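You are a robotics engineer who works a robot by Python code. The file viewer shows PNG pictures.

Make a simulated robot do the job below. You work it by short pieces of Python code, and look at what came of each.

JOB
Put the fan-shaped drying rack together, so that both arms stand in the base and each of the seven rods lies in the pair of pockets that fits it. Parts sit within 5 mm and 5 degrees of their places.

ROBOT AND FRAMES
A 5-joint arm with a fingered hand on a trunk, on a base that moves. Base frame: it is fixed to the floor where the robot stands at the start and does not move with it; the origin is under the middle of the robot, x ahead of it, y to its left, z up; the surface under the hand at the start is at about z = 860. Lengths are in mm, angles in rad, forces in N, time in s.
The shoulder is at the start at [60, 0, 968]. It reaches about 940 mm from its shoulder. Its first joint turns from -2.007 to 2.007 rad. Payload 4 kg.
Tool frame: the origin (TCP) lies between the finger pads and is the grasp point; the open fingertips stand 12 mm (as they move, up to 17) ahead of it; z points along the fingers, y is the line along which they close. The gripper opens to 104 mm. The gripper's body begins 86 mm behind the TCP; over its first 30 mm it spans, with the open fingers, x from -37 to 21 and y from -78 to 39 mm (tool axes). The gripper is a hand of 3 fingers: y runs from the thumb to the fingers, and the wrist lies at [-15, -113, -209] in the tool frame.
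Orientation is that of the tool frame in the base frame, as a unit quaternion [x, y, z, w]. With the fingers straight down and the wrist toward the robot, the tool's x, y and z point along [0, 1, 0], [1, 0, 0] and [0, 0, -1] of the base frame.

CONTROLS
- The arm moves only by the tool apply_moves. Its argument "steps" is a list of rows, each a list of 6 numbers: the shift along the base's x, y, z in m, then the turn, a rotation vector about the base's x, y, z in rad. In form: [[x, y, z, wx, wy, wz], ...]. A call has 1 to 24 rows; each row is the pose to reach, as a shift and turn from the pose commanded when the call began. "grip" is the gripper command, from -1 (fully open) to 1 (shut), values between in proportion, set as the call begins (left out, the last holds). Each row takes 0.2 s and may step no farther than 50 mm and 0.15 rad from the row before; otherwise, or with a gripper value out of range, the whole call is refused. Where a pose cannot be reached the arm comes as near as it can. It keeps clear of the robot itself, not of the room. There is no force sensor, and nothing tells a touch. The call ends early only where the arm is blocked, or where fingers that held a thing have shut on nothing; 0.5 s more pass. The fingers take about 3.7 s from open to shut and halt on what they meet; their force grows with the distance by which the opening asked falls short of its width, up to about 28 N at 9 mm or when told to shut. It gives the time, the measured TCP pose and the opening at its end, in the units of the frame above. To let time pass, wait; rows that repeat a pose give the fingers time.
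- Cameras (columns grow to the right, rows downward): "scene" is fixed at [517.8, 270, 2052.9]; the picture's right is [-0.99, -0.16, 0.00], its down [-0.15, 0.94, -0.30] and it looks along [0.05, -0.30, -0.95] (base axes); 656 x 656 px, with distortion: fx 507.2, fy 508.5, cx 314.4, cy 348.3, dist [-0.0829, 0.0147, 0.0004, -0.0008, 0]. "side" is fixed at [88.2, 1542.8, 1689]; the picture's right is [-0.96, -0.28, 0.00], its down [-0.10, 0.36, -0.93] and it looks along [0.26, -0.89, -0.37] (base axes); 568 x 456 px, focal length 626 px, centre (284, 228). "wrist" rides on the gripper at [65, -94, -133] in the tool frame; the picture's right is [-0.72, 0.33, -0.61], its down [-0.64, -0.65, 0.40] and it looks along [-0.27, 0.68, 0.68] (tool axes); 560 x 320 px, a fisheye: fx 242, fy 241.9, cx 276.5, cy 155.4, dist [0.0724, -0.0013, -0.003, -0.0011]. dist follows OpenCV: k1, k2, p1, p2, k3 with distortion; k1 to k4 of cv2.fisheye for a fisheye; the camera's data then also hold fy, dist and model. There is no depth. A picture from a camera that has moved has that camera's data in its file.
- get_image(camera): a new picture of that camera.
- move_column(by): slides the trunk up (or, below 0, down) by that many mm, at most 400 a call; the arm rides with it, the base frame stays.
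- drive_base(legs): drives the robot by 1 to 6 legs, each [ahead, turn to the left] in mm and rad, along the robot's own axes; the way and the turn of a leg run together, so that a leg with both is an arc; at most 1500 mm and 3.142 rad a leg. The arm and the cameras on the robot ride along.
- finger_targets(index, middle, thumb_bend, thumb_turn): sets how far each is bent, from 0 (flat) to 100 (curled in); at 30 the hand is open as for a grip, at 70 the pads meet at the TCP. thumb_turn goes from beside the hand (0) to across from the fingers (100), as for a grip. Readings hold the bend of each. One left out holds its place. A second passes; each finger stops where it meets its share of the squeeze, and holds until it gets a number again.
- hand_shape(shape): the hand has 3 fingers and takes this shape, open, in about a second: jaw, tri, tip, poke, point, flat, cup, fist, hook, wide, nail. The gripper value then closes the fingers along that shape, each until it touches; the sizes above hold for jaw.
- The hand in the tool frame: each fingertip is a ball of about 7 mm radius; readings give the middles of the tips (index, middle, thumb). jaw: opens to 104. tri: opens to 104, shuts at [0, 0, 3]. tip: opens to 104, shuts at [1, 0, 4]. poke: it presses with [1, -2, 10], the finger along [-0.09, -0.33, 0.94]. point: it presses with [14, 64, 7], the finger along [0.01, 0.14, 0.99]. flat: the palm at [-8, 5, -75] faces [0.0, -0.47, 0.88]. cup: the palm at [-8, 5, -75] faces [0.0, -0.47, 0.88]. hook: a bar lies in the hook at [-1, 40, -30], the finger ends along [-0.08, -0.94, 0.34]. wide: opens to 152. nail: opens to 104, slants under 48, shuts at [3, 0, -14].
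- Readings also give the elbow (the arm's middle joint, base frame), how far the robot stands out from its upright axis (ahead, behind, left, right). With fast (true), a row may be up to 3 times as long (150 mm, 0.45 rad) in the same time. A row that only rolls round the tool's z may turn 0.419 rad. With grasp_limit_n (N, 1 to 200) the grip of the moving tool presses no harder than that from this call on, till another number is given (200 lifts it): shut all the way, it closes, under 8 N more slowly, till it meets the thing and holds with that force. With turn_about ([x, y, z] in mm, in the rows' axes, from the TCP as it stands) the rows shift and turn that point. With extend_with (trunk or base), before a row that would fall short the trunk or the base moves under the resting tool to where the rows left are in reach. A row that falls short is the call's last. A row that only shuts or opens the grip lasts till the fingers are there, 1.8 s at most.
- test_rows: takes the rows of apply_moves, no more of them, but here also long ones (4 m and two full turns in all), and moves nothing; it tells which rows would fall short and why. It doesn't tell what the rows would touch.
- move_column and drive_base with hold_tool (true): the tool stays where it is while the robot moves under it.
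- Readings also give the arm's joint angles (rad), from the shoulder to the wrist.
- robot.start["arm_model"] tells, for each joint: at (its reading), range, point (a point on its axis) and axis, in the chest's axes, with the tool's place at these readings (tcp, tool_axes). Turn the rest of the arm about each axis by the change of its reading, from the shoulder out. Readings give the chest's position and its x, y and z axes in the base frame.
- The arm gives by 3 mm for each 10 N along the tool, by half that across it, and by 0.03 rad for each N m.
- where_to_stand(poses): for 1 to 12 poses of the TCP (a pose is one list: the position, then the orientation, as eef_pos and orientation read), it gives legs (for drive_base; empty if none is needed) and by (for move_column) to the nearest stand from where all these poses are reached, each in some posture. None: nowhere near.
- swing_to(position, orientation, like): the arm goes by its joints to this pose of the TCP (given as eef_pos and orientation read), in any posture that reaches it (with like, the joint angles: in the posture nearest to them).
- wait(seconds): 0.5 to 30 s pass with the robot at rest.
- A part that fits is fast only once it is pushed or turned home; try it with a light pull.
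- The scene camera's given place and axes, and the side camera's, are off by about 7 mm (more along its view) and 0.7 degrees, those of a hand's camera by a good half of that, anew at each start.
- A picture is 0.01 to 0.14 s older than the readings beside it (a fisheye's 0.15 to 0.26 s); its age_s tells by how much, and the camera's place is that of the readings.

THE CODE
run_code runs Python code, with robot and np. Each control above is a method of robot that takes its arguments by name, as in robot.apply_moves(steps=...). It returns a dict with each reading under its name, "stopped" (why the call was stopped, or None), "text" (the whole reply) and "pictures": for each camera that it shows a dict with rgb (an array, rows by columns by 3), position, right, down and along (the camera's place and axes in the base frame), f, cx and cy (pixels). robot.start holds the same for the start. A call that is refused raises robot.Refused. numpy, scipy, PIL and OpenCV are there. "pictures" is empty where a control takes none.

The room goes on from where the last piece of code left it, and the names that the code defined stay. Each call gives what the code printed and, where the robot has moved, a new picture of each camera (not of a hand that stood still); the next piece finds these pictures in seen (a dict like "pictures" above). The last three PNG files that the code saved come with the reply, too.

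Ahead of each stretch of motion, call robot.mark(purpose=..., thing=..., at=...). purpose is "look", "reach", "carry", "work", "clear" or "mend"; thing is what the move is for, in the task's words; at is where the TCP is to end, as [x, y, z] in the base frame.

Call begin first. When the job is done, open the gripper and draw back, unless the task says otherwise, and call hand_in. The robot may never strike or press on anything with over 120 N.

Request:
begin()

```text
The code runs in /workdir/runs/start0.
time: 0.0
eef_pos: [582.7, -339.6, 1202.9]
orientation: [0.885, 0.466, 0.001, 0.0]
width: 103.4
shape: jaw
bend: [30.0, 30.0, 30.0, 97.0]
fingertips: [[5.7, 58.5, 2.7], [-11.0, 59.9, 4.5], [-0.5, -58.7, 1.2]]
joint angles: [0.6, 0.487, 0.0, 0.719, 0.0, 1.29, 0.0]
elbow: [217.9, -109.0, 1250.2]
trunk travel left (down, up): [-481.0, 509.0]
robot x, y, heading: [-1.0, 3.9, -0.002]
stands out: [646.0, 286.0, 326.0, 399.0]
chest position: [-0.7, -0.1, 968.5]
chest axes: [[1.0, 0.0, 0.0], [0.0, 1.0, 0.0], [0.0, 0.0, 1.0]]
at 0 s; pictures: scene, wrist, side
```

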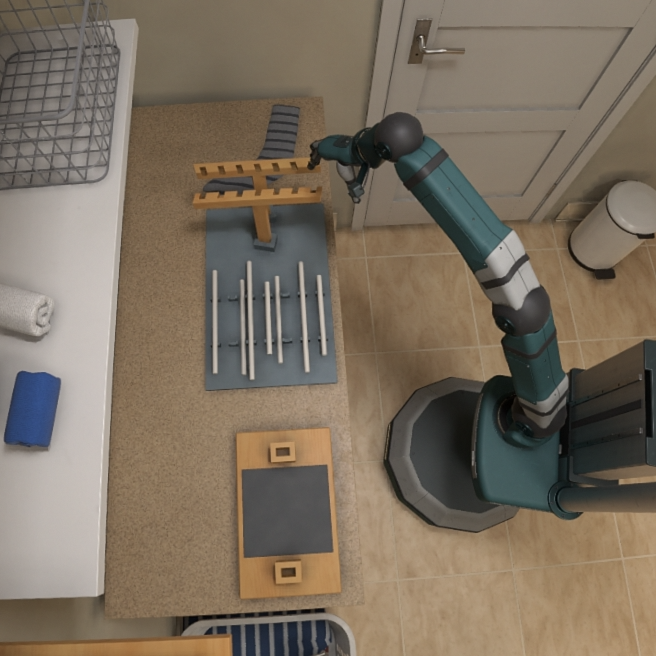

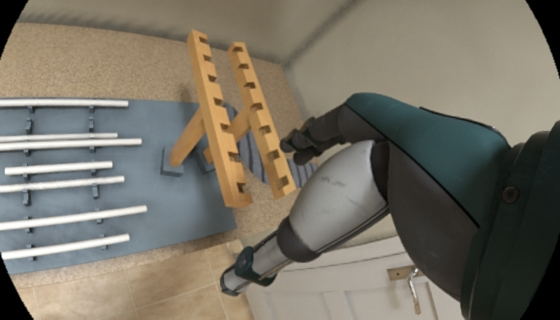

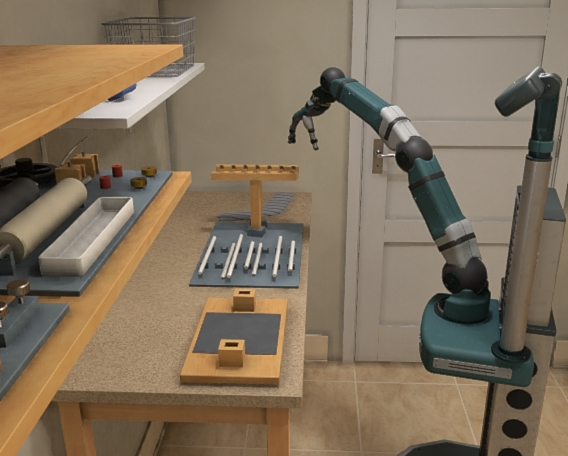

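```python
import json, os
from PIL import Image
s=robot.start
for k,v in s.items():
    if k=='pictures': continue
    print(k, v)
for c,p in s['pictures'].items():
    print(c,{k:(v if k!='rgb' else v.shape) for k,v in p.items()})
print(os.getcwd(), os.listdir('.'))
def crop(rgb,x0,y0,x1,y1,sc,name):
    im=Image.fromarray(rgb[y0:y1,x0:x1]).resize(((x1-x0)*sc,(y1-y0)*sc),Image.LANCZOS); im.save(name)
P=s['pictures']
crop(P['scene']['rgb'],170,130,370,400,5,'a.png')
crop(P['scene']['rgb'],210,410,370,620,5,'b.png')
crop(P['side']['rgb'],160,140,330,400,5,'c.png')
```

```text
stopped None
text time: 0.0
eef_pos: [582.7, -339.6, 1202.9]
orientation: [0.885, 0.466, 0.001, 0.0]
width: 103.4
shape: jaw
bend: [30.0, 30.0, 30.0, 97.0]
fingertips: [[5.7, 58.5, 2.7], [-11.0, 59.9, 4.5], [-0.5, -58.7, 1.2]]
joint angles: [0.6, 0.487, 0.0, 0.719, 0.0, 1.29, 0.0]
elbow: [217.9, -109.0, 1250.2]
trunk travel left (down, up): [-481.0, 509.0]
robot x, y, heading: [-1.0, 3.9, -0.002]
stands out: [646.0, 286.0, 326.0, 399.0]
chest position: [-0.7, -0.1, 968.5]
chest axes: [[1.0, 0.0, 0.0], [0.0, 1.0, 0.0], [0.0, 0.0, 1.0]]
time 0.0
eef_pos [582.7, -339.6, 1202.9]
orientation [0.885, 0.466, 0.001, 0.0]
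width 103.4
shape jaw
bend [30.0, 30.0, 30.0, 97.0]
fingertips [[5.7, 58.5, 2.7], [-11.0, 59.9, 4.5], [-0.5, -58.7, 1.2]]
joint angles [0.6, 0.487, 0.0, 0.719, 0.0, 1.29, 0.0]
elbow [217.9, -109.0, 1250.2]
trunk travel left (down, up) [-481.0, 509.0]
robot x, y, heading [-1.0, 3.9, -0.002]
stands out [646.0, 286.0, 326.0, 399.0]
chest position [-0.7, -0.1, 968.5]
chest axes [[1.0, 0.0, 0.0], [0.0, 1.0, 0.0], [0.0, 0.0, 1.0]]
arm_model {'at': [0.5997, 0.4873, 0.0, 0.71838, 0.0, 1.29032, 0.00035], 'range': [[-1.95477, 1.95477], [-0.31416, 2.70526], [0.0, 0.0], [0.03491, 2.56563], [0.0, 0.0], [-2.00713, 2.00713], [-3.00197, 3.00197]], 'point': [[60.0, 0.0, -99.9], [60.0, 0.0, 0.1], [99.3, -26.9, 90.0], [218.4, -108.3, 282.5], [294.9, -160.6, 357.9], [480.8, -287.7, 444.0], [515.6, -311.5, 388.1]], 'axis': [[0.0, 0.0, -1.0], [0.5644, 0.8255, 0.0], [0.0, 0.0, 0.0], [0.5644, 0.8255, 0.0], [0.0, 0.0, 0.0], [0.5644, 0.8255, 0.0], [0.4968, -0.3397, -0.7986]], 'slides': [False, False, False, False, False, False, False], 'tcp': [583.0, -339.3, 234.8], 'tool_axes': [[0.5646, 0.8254, 0.0002], [0.8254, -0.5646, 0.0001], [0.0001, 0.0001, -1.0]]}
scene {'position': array([ 517.8,  270. , 2052.9]), 'right': array([-0.9874, -0.1583,  0.    ]), 'down': array([-0.1509,  0.9409, -0.3031]), 'along': array([ 0.048 , -0.2993, -0.953 ]), 'f': 507.2, 'cx': 314.4, 'cy': 348.3, 'fy': 508.5, 'dist': array([-0.0829,  0.0147,  0.0004, -0.0008,  0.    ]), 'model': 'radial', 'age_s': 0.018, 'rgb': (656, 656, 3)}
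wrist {'position': array([ 541.7, -231.1, 1334.2]), 'right': array([-0.1375, -0.7772,  0.614 ]), 'down': array([-0.8999, -0.1609, -0.4053]), 'along': array([ 0.4139, -0.6083, -0.6773]), 'f': 242.0, 'cx': 276.5, 'cy': 155.4, 'fy': 241.9, 'dist': array([ 0.0724, -0.0013, -0.003 , -0.0011]), 'model': 'fisheye', 'age_s': 0.174, 'rgb': (320, 560, 3)}
side {'position': array([  88.2, 1542.8, 1689. ]), 'right': array([-0.9596, -0.2814,  0.    ]), 'down': array([-0.1045,  0.3563, -0.9285]), 'along': array([ 0.2613, -0.891 , -0.3713]), 'f': 626.4, 'cx': 284.0, 'cy': 228.0, 'age_s': 0.037, 'rgb': (456, 568, 3)}
/workdir/runs/start0 ['now.json', '.link', '.new', '.mark', '.shown', 'printed.txt', 'pics']
at 0 s; pictures: a.png, b.png, c.png
```

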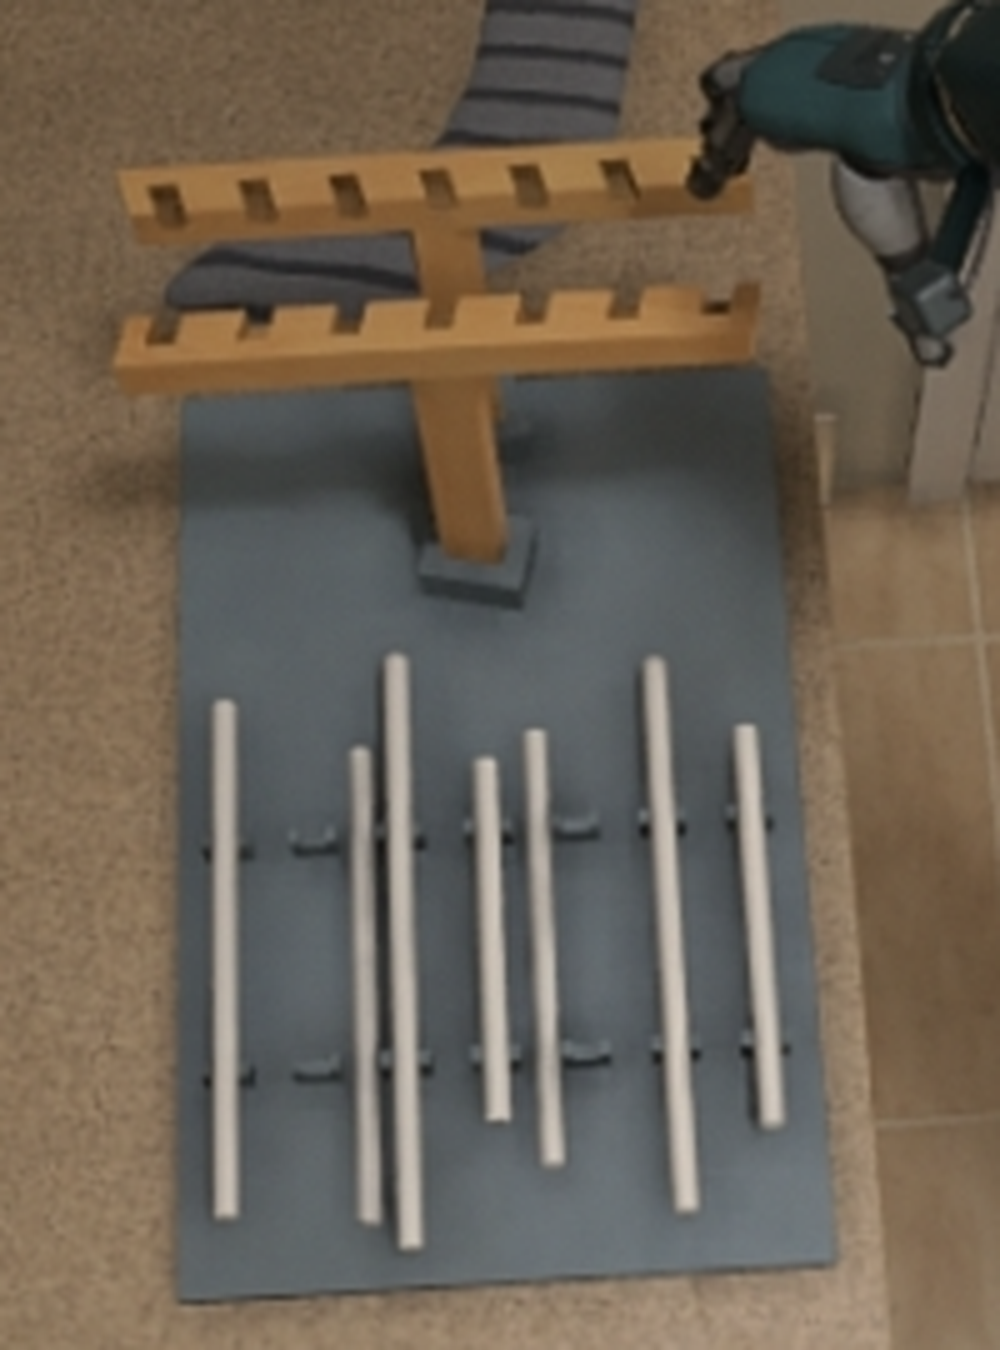

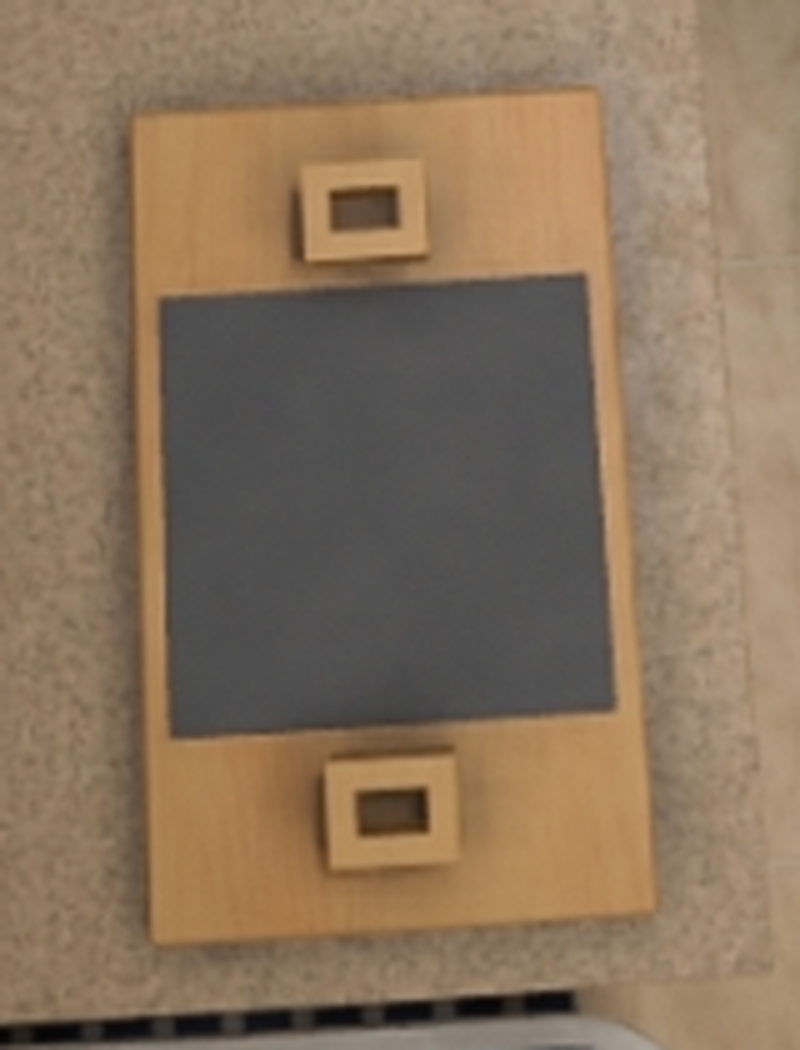

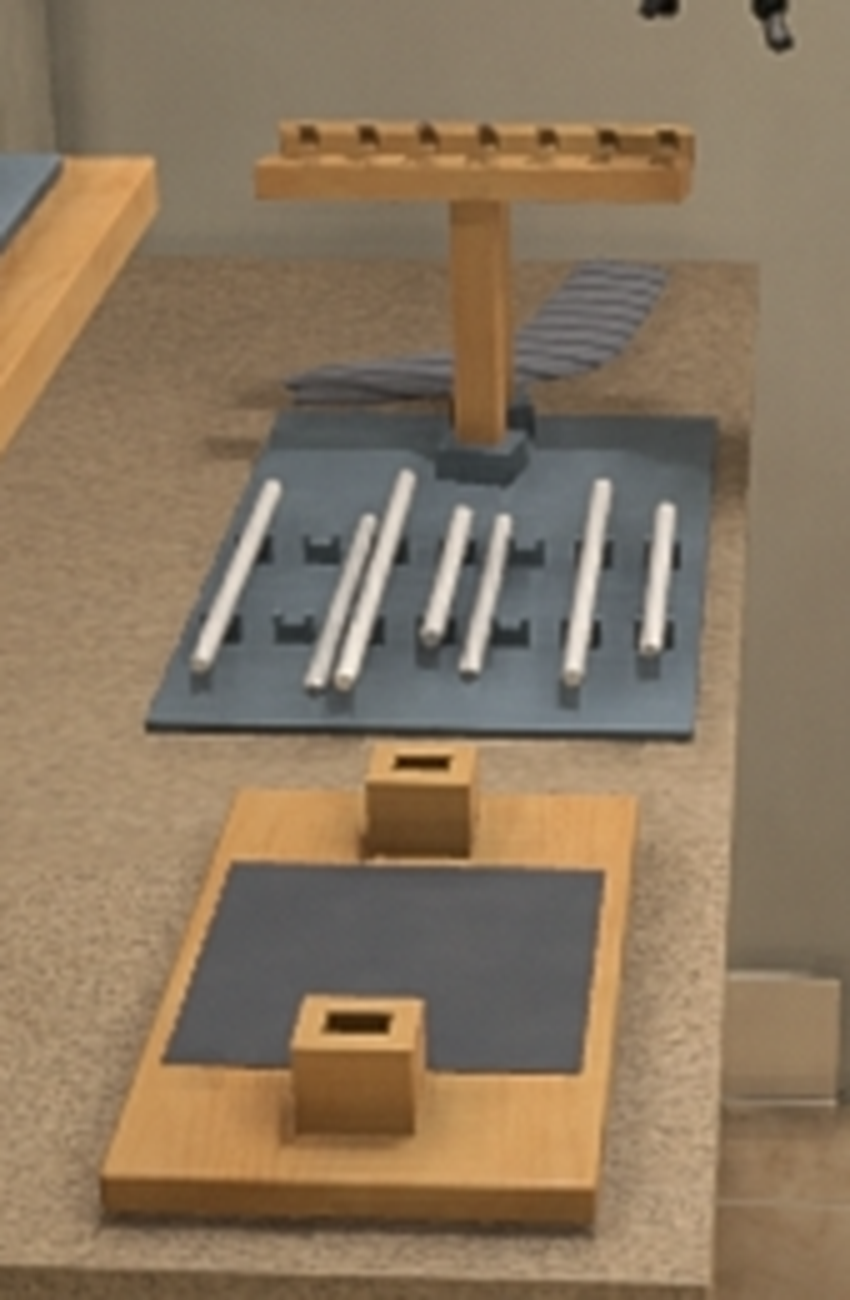

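```python
lib = r'''
import numpy as np, cv2, pickle
from PIL import Image, ImageDraw
from scipy.spatial.transform import Rotation as Rot
from scipy.optimize import least_squares
def camR(c):
    R=np.array([c['right'],c['down'],c['along']],float)
    u,_,vt=np.linalg.svd(R); return u@vt
def proj(c,P):
    P=np.atleast_2d(np.asarray(P,float))
    q=(P-np.asarray(c['position']))@camR(c).T
    fx=c['f']; fy=c.get('fy',fx); m=c.get('model')
    if m=='fisheye':
        r=np.hypot(q[:,0],q[:,1]); th=np.arctan2(r,q[:,2]); k=c['dist']
        td=th*(1+k[0]*th**2+k[1]*th**4+k[2]*th**6+k[3]*th**8)
        s=td/np.maximum(r,1e-9); x=q[:,0]*s; y=q[:,1]*s
    else:
        x=q[:,0]/q[:,2]; y=q[:,1]/q[:,2]
        if m=='radial':
            k1,k2,p1,p2,k3=c['dist']; r2=x*x+y*y; g=1+k1*r2+k2*r2**2+k3*r2**3
            x,y=x*g+2*p1*x*y+p2*(r2+2*x*x), y*g+p1*(r2+2*y*y)+2*p2*x*y
    return np.stack([fx*x+c['cx'],fy*y+c['cy']],1)
def ray(c,uv):
    uv=np.atleast_2d(np.asarray(uv,float))
    fx=c['f']; fy=c.get('fy',fx); m=c.get('model')
    x=(uv[:,0]-c['cx'])/fx; y=(uv[:,1]-c['cy'])/fy
    if m=='fisheye':
        td=np.hypot(x,y); th=td.copy(); k=c['dist']
        for i in range(30):
            f=th*(1+k[0]*th**2+k[1]*th**4+k[2]*th**6+k[3]*th**8)-td
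            d=1+3*k[0]*th**2+5*k[1]*th**4+7*k[2]*th**6+9*k[3]*th**8
            th=th-f/d
        s=np.sin(th)/np.maximum(td,1e-9); d=np.stack([x*s,y*s,np.cos(th)],1)
    else:
        if m=='radial':
            k1,k2,p1,p2,k3=c['dist']; x0,y0=x.copy(),y.copy()
            for i in range(30):
                r2=x*x+y*y; g=1+k1*r2+k2*r2**2+k3*r2**3
                x,y=(x0-2*p1*x*y-p2*(r2+2*x*x))/g,(y0-p1*(r2+2*y*y)-2*p2*x*y)/g
        d=np.stack([x,y,np.ones_like(x)],1)
    d=d/np.linalg.norm(d,axis=1,keepdims=True)
    return d@camR(c)
def onz(c,uv,z):
    d=ray(c,uv); p=np.asarray(c['position'],float)
    return p+d*((z-p[2])/d[:,2])[:,None]
def tri(obs):
    A=np.zeros((3,3)); b=np.zeros(3)
    for c,uv in obs:
        d=ray(c,uv)[0]; M=np.eye(3)-np.outer(d,d); A+=M; b+=M@np.asarray(c['position'])
    p=np.linalg.solve(A,b)
    return p,[np.round(proj(c,p)[0]-np.asarray(uv),2) for c,uv in obs]
def crop(rgb,x0,y0,x1,y1,sc,name=None,gamma=1.0):
    a=np.asarray(rgb,float)[y0:y1,x0:x1]
    a=(255*(a.clip(0,255)/255)**gamma).astype(np.uint8)
    im=Image.fromarray(a).resize(((x1-x0)*sc,(y1-y0)*sc),Image.BICUBIC)
    if name: im.save(name)
    return im
def unz(pts,x0,y0,sc):
    return (np.asarray(pts,float)+0.5)/sc-0.5+np.array([x0,y0])
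'''
open('lib.py','w').write(lib); exec(lib)
np.set_printoptions(precision=2,suppress=True,linewidth=160)
r=robot.get_image(camera='scene'); print(r.keys())
a=r['pictures']['scene']['rgb'].astype(float); b=P['scene']['rgb'].astype(float)
print(np.abs(a-b).mean(), r.get('time'))
crop(P['wrist']['rgb'],0,10,330,300,4,'a.png')
print(os.listdir('pics'))
```

```text
dict_keys(['stopped', 'text', 'taken', 'pictures'])
0.7999036411858022 None
['001_scene.png', '000_scene.png', '002_scene.png', '000_wrist.json', '000_scene.json', '001_wrist.json', '001_side.png', '001_side.json', '001_wrist.png', '000_wrist.png', '002_scene.json', '000_side.json', '001_scene.json', '000_side.png']
at 0 s; pictures: a.png
```

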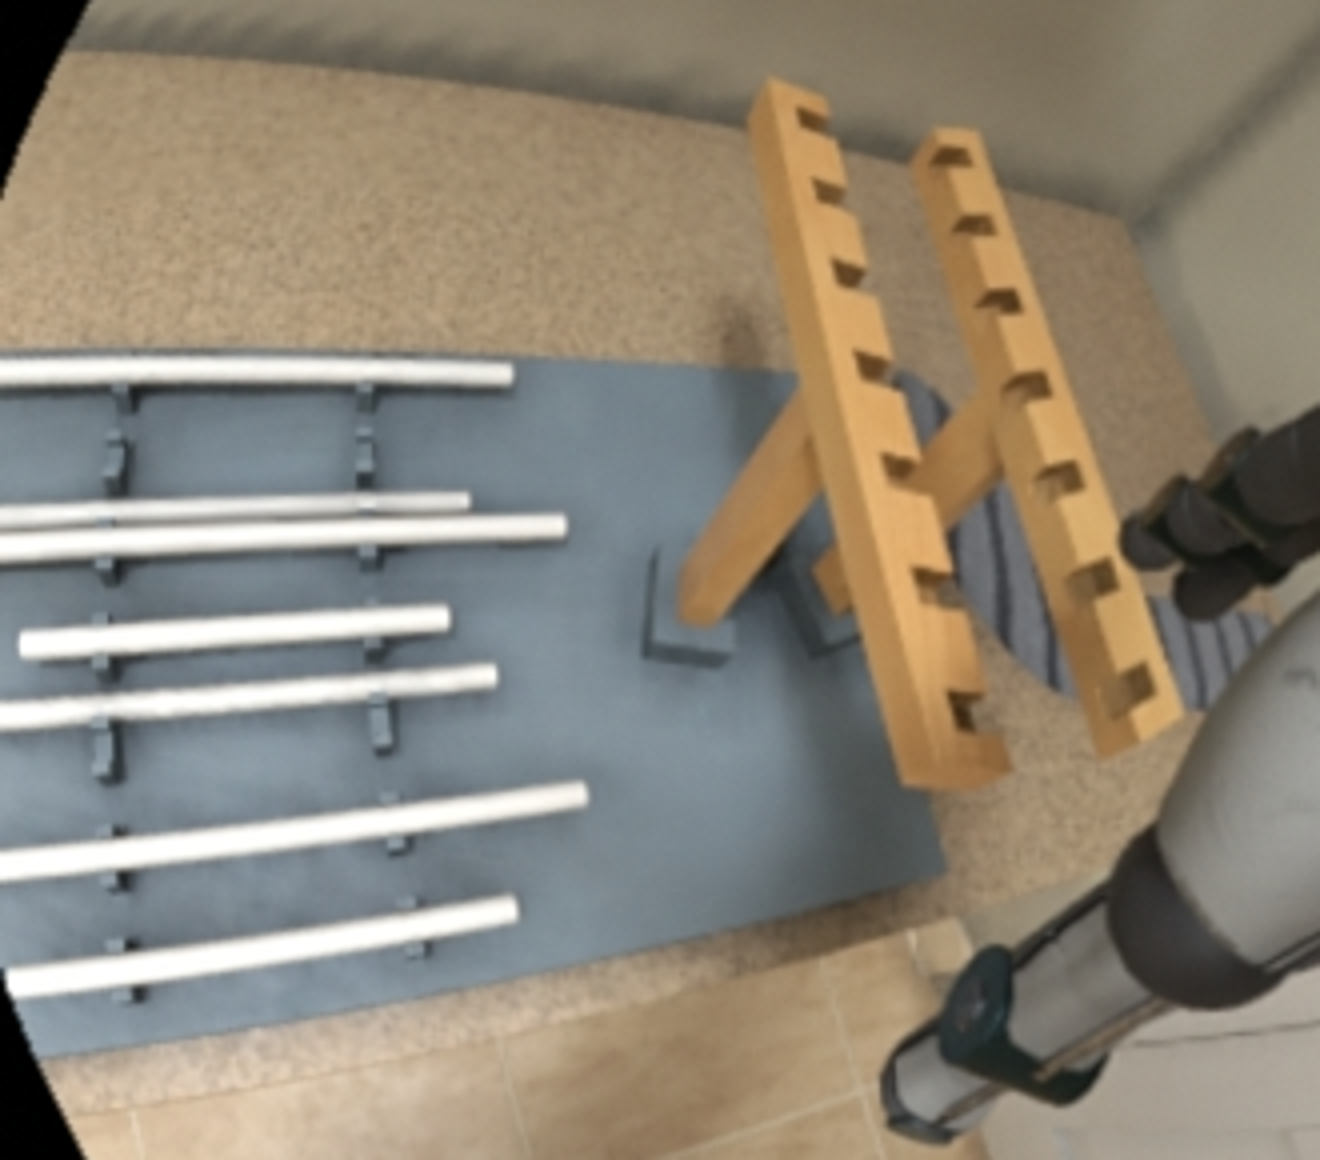

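```python
def avg_img(cam,n=8):
    ims=[robot.get_image(camera=cam)['pictures'][cam] for i in range(n)]
    c=dict(ims[-1]); c['rgb']=np.mean([i['rgb'].astype(float) for i in ims],0); return c
S0=avg_img('scene');D0=avg_img('side');W0=avg_img('wrist')
sa=lambda p:unz(p,170,130,5); sb=lambda p:unz(p,210,410,5); sd=lambda p:unz(p,160,140,5); sw=lambda p:unz(p,0,10,4)
pts={
'mat_fl':[(S0,sa((183,397))),(D0,sd((279,411)))],
'mat_fr':[(S0,sa((768,367))),(D0,sd((718,420))),(W0,sw((947,872)))],
'mat_nr':[(S0,sa((836,1262))),(D0,sd((693,732)))],
'mat_nl':[(S0,sa((179,1298))),(D0,sd((146,722)))],
'b1':[(S0,sb((133,116))),(D0,sd((240,789)))],
'b2':[(S0,sb((600,88))),(D0,sd((638,797)))],
'b3':[(S0,sb((657,912))),(D0,sd((597,1188)))],
'b4':[(S0,sb((152,945))),(D0,sd((103,1175)))],
's11':[(S0,sb((301,163))),(D0,sd((374,744)))],
's12':[(S0,sb((423,157))),(D0,sd((477,746)))],
's13':[(S0,sb((429,254))),(D0,sd((472,785)))],
's14':[(S0,sb((305,261))),(D0,sd((365,782)))],
's21':[(S0,sb((326,757))),(D0,sd((302,995)))],
's22':[(S0,sb((454,750))),(D0,sd((424,998)))],
's23':[(S0,sb((460,860))),(D0,sd((416,1050)))],
's24':[(S0,sb((331,868))),(D0,sd((291,1047)))],
'A_nl':[(S0,sa((113,366))),(D0,sd((256,167))),(W0,sw((772,78)))],
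'A_nr':[(S0,sa((757,332))),(D0,sd((686,171))),(W0,sw((945,782)))],
'A_fr':[(S0,sa((762,283))),(W0,sw((1012,770)))],
'A_fl':[(S0,sa((124,319))),(W0,sw((826,97)))],
'B_fl':[(S0,sa((119,171))),(D0,sd((280,121))),(W0,sw((976,130)))],
'B_fr':[(D0,sd((694,126))),(W0,sw((1186,714)))],
'r1f':[(S0,sa((224,703))),(D0,sd((273,486))),(W0,sw((513,376)))],
'r2f':[(S0,sa((360,749))),(D0,sd((369,520))),(W0,sw((469,502)))],
'r3f':[(S0,sa((397,656))),(D0,sd((408,476))),(W0,sw((566,526)))],
'r4f':[(S0,sa((485,760))),(D0,sd((464,512))),(W0,sw((448,618)))],
'r5f':[(S0,sa((535,732))),(D0,sd((504,520))),(W0,sw((496,675)))],
'r6f':[(S0,sa((654,659))),(D0,sd((603,485))),(W0,sw((587,794)))],
'r7f':[(S0,sa((745,726))),(D0,sd((666,509))),(W0,sw((517,909)))],
'r1n':[(S0,sa((226,1217))),(D0,sd((200,665)))],
'r2n':[(S0,sa((370,1223))),(D0,sd((314,684)))],
'r3n':[(S0,sa((411,1248))),(D0,sd((344,682)))],
'r4n':[(S0,sa((498,1120))),(D0,sd((431,639))),(W0,sw((22,646)))],
'r5n':[(S0,sa((552,1164))),(D0,sd((469,671)))],
'r6n':[(S0,sa((686,1211))),(D0,sd((573,678)))],
'r7n':[(S0,sa((772,1126))),(D0,sd((650,650)))],
}
X={}
for k,o in pts.items():
    X[k],e=tri(o); print(k,X[k],e)
for i in range(1,8): print(i,np.linalg.norm(X[f'r{i}f']-X[f'r{i}n']))
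```

```text
mat_fl [ 937.32 -456.6   850.77] [array([-0.48,  0.05]), array([0.36, 0.03])]
mat_fr [ 621.48 -513.35  858.26] [array([-0.92,  2.15]), array([-0.82, -0.26]), array([2.82, 1.86])]
mat_nr [508.82 -30.65 856.11] [array([ 0.87, -0.14]), array([-0.73,  0.06])]
mat_nl [822.86  37.1  851.04] [array([ 0.37, -0.06]), array([-0.31, -0.03])]
b1 [723.55 130.56 869.43] [array([ 0.61, -0.11]), array([-0.52, -0.04])]
b2 [509.55  83.   872.03] [array([ 0.97, -0.15]), array([-0.84,  0.05])]
b3 [429.52 431.94 869.31] [array([ 1.78, -0.29]), array([-1.76,  0.07])]
b4 [643.77 480.71 867.17] [array([ 1.28, -0.3 ]), array([-1.26, -0.11])]
s11 [637.51 144.66 916.66] [array([ 0.42, -0.07]), array([-0.36, -0.01])]
s12 [583.74 133.31 917.6 ] [array([ 0.66, -0.11]), array([-0.56,  0.  ])]
s13 [573.27 174.49 916.78] [array([ 1.  , -0.17]), array([-0.85,  0.  ])]
s14 [627.43 186.45 916.6 ] [array([ 0.67, -0.12]), array([-0.57, -0.02])]
s21 [581.95 387.93 915.51] [array([ 0.54, -0.11]), array([-0.5 , -0.02])]
s22 [527.96 376.01 916.21] [array([ 1.18, -0.22]), array([-1.09, -0.01])]
s23 [517.5  418.26 916.3 ] [array([ 1.58, -0.3 ]), array([-1.5 , -0.02])]
s24 [571.24 430.47 915.74] [array([ 0.99, -0.21]), array([-0.93, -0.04])]
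A_nl [ 887.03 -312.12 1092.24] [array([-1.23,  3.74]), array([-0.34, -2.22]), array([2.28, 3.92])]
A_nr [ 609.77 -381.15 1086.59] [array([-1.11,  1.98]), array([-0.44, -0.36]), array([3.59, 2.59])]
A_fr [ 604.99 -375.3  1131.98] [array([-0.12,  2.08]), array([ 4.04, -0.75])]
A_fl [ 879.92 -331.05 1107.3 ] [array([0.22, 2.34]), array([ 3.03, -0.66])]
B_fl [ 910.05 -412.3  1093.95] [array([-1.78,  3.71]), array([-0.19, -1.95]), array([2.16, 3.54])]
B_fr [ 636.35 -481.75 1087.66] [array([-1.78, -0.37]), array([0.74, 4.15])]
r1f [ 860.2  -251.71  887.89] [array([-0.55,  3.39]), array([-0.6, -1.7]), array([2.69, 2.28])]
r2f [ 789.31 -242.87  875.17] [array([-0.54,  3.39]), array([-0.77, -1.67]), array([3.  , 2.47])]
r3f [ 778.9  -291.26  888.28] [array([-0.79,  3.28]), array([-0.7 , -1.51]), array([2.98, 2.53])]
r4f [ 722.29 -241.48  888.69] [array([-0.32,  3.19]), array([-0.86, -1.46]), array([3.22, 2.26])]
r5f [ 703.27 -267.26  874.34] [array([-0.61,  3.11]), array([-0.8 , -1.35]), array([3.19, 2.36])]
r6f [ 648.38 -311.53  887.16] [array([-0.46,  3.01]), array([-0.9 , -1.04]), array([3.48, 2.08])]
r7f [ 596.2  -281.79  887.78] [array([-0.27,  2.92]), array([-0.88, -0.98]), array([3.6 , 1.78])]
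r1n [803.74  -1.25 872.99] [array([ 0.31, -0.05]), array([-0.25, -0.02])]
r2n [735.6  -11.4  865.04] [array([ 0.4 , -0.06]), array([-0.33, -0.02])]
r3n [711.88  -0.09 874.96] [array([ 0.41, -0.07]), array([-0.34, -0.01])]
r4n [679.81 -57.52 887.44] [array([0.14, 3.33]), array([-0.95, -1.96]), array([3.42, 2.32])]
r5n [653.58 -54.83 864.48] [array([ 0.5 , -0.08]), array([-0.41,  0.  ])]
r6n [583.93 -38.8  876.89] [array([ 0.76, -0.12]), array([-0.63,  0.02])]
r7n [550.12 -87.01 877.46] [array([ 0.56, -0.09]), array([-0.46,  0.03])]
1 257.1745627471849
2 237.83700670151035
3 299.0782365898535
4 188.8084922194455
5 218.38669893720353
6 280.4319748532766
7 200.41762671644344
at 0 s; pictures: none, as the robot has not moved
```

```python
crop(S0['rgb'],185,145,335,260,9,'a.png')
crop(W0['rgb'],150,20,310,220,6,'b.png')
crop(S0['rgb'],300,150,656,656,2,'c.png',gamma=0.8)
phi=np.radians(12.7); U=np.array([np.cos(phi),np.sin(phi),0]); V=np.array([-np.sin(phi),np.cos(phi),0]); T=np.array([U,V,[0,0,1]])
for k in X: print(k,T@X[k])
print('table edge',onz(S0,[(323,97),(364,604),(106,616)],850)@T.T)
print('wall/floor',onz(S0,[(365,229),(530,220),(600,275),(572,250)],0)@T.T)
print('bin top',onz(S0,[(608,205),(635,237)],300)@T.T)
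for z in (50,200,300): print('base',z,onz(S0,[(385,460),(390,422),(415,388),(452,377),(405,503),(440,527),(478,532)],z))
print('basket',onz(S0,[(356,650),(330,615)],300)@T.T)
```

```text
mat_fl [ 814.01 -651.5   850.77]
mat_fr [ 493.41 -637.42  858.26]
mat_nr [ 489.63 -141.76  856.11]
mat_nl [ 810.89 -144.71  851.04]
b1 [734.55 -31.71 869.43]
b2 [515.34 -31.05 872.03]
b3 [513.98 326.94 869.31]
b4 [733.7  327.42 867.17]
s11 [653.71   0.97 916.66]
s12 [598.77   1.71 917.6 ]
s13 [597.6   44.19 916.78]
s14 [653.07  43.95 916.6 ]
s21 [653.   250.5  915.51]
s22 [597.7  250.74 916.21]
s23 [596.79 294.26 916.3 ]
s24 [651.9  294.36 915.74]
A_nl [ 796.71 -499.5  1092.24]
A_nr [ 511.05 -505.88 1086.59]
A_fr [ 507.68 -499.12 1131.98]
A_fl [ 785.61 -516.39 1107.3 ]
B_fl [ 797.14 -602.29 1093.95]
B_fr [ 514.87 -609.86 1087.66]
r1f [ 783.81 -434.66  887.89]
r2f [ 716.6  -410.46  875.17]
r3f [ 695.81 -455.38  888.28]
r4f [ 651.53 -394.37  888.69]
r5f [ 627.31 -415.33  874.34]
r6f [ 564.03 -446.45  887.16]
r7f [ 519.66 -405.96  887.78]
r1n [ 783.8  -177.92  872.99]
r2n [ 715.1  -172.84  865.04]
r3n [ 694.44 -156.6   874.96]
r4n [ 650.53 -205.56  887.44]
r5n [ 625.54 -197.17  864.48]
r6n [ 561.12 -166.22  876.89]
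r7n [ 517.53 -205.82  877.46]
table edge [[  464.37 -1025.47   850.  ]
 [  468.71   358.25   850.  ]
 [ 1035.85   353.52   850.  ]]
wall/floor [[  254.12 -1063.14     0.  ]
 [ -533.7  -1072.03     0.  ]
 [ -807.66  -771.85     0.  ]
 [ -702.86  -905.02     0.  ]]
bin top [[-724.53 -951.45  300.  ]
 [-801.23 -798.18  300.  ]]
base 50 [[ 275.05   46.87   50.  ]
 [ 273.3  -103.87   50.  ]
 [ 188.66 -257.19   50.  ]
 [  42.28 -326.85   50.  ]
 [ 179.48  195.95   50.  ]
 [  37.73  263.64   50.  ]
 [-108.    260.99   50.  ]]
base 200 [[ 293.23   63.58  200.  ]
 [ 291.61  -75.87  200.  ]
 [ 213.31 -217.71  200.  ]
 [  77.89 -282.15  200.  ]
 [ 204.82  201.49  200.  ]
 [  73.69  264.12  200.  ]
 [ -61.14  261.67  200.  ]]
base 300 [[ 305.35   74.72  300.  ]
 [ 303.82  -57.2   300.  ]
 [ 229.74 -191.38  300.  ]
 [ 101.63 -252.35  300.  ]
 [ 221.71  205.19  300.  ]
 [  97.65  264.44  300.  ]
 [ -29.89  262.12  300.  ]]
basket [[461.07 586.69 300.  ]
 [535.25 478.88 300.  ]]
at 0 s; pictures: a.png, b.png, c.png
```

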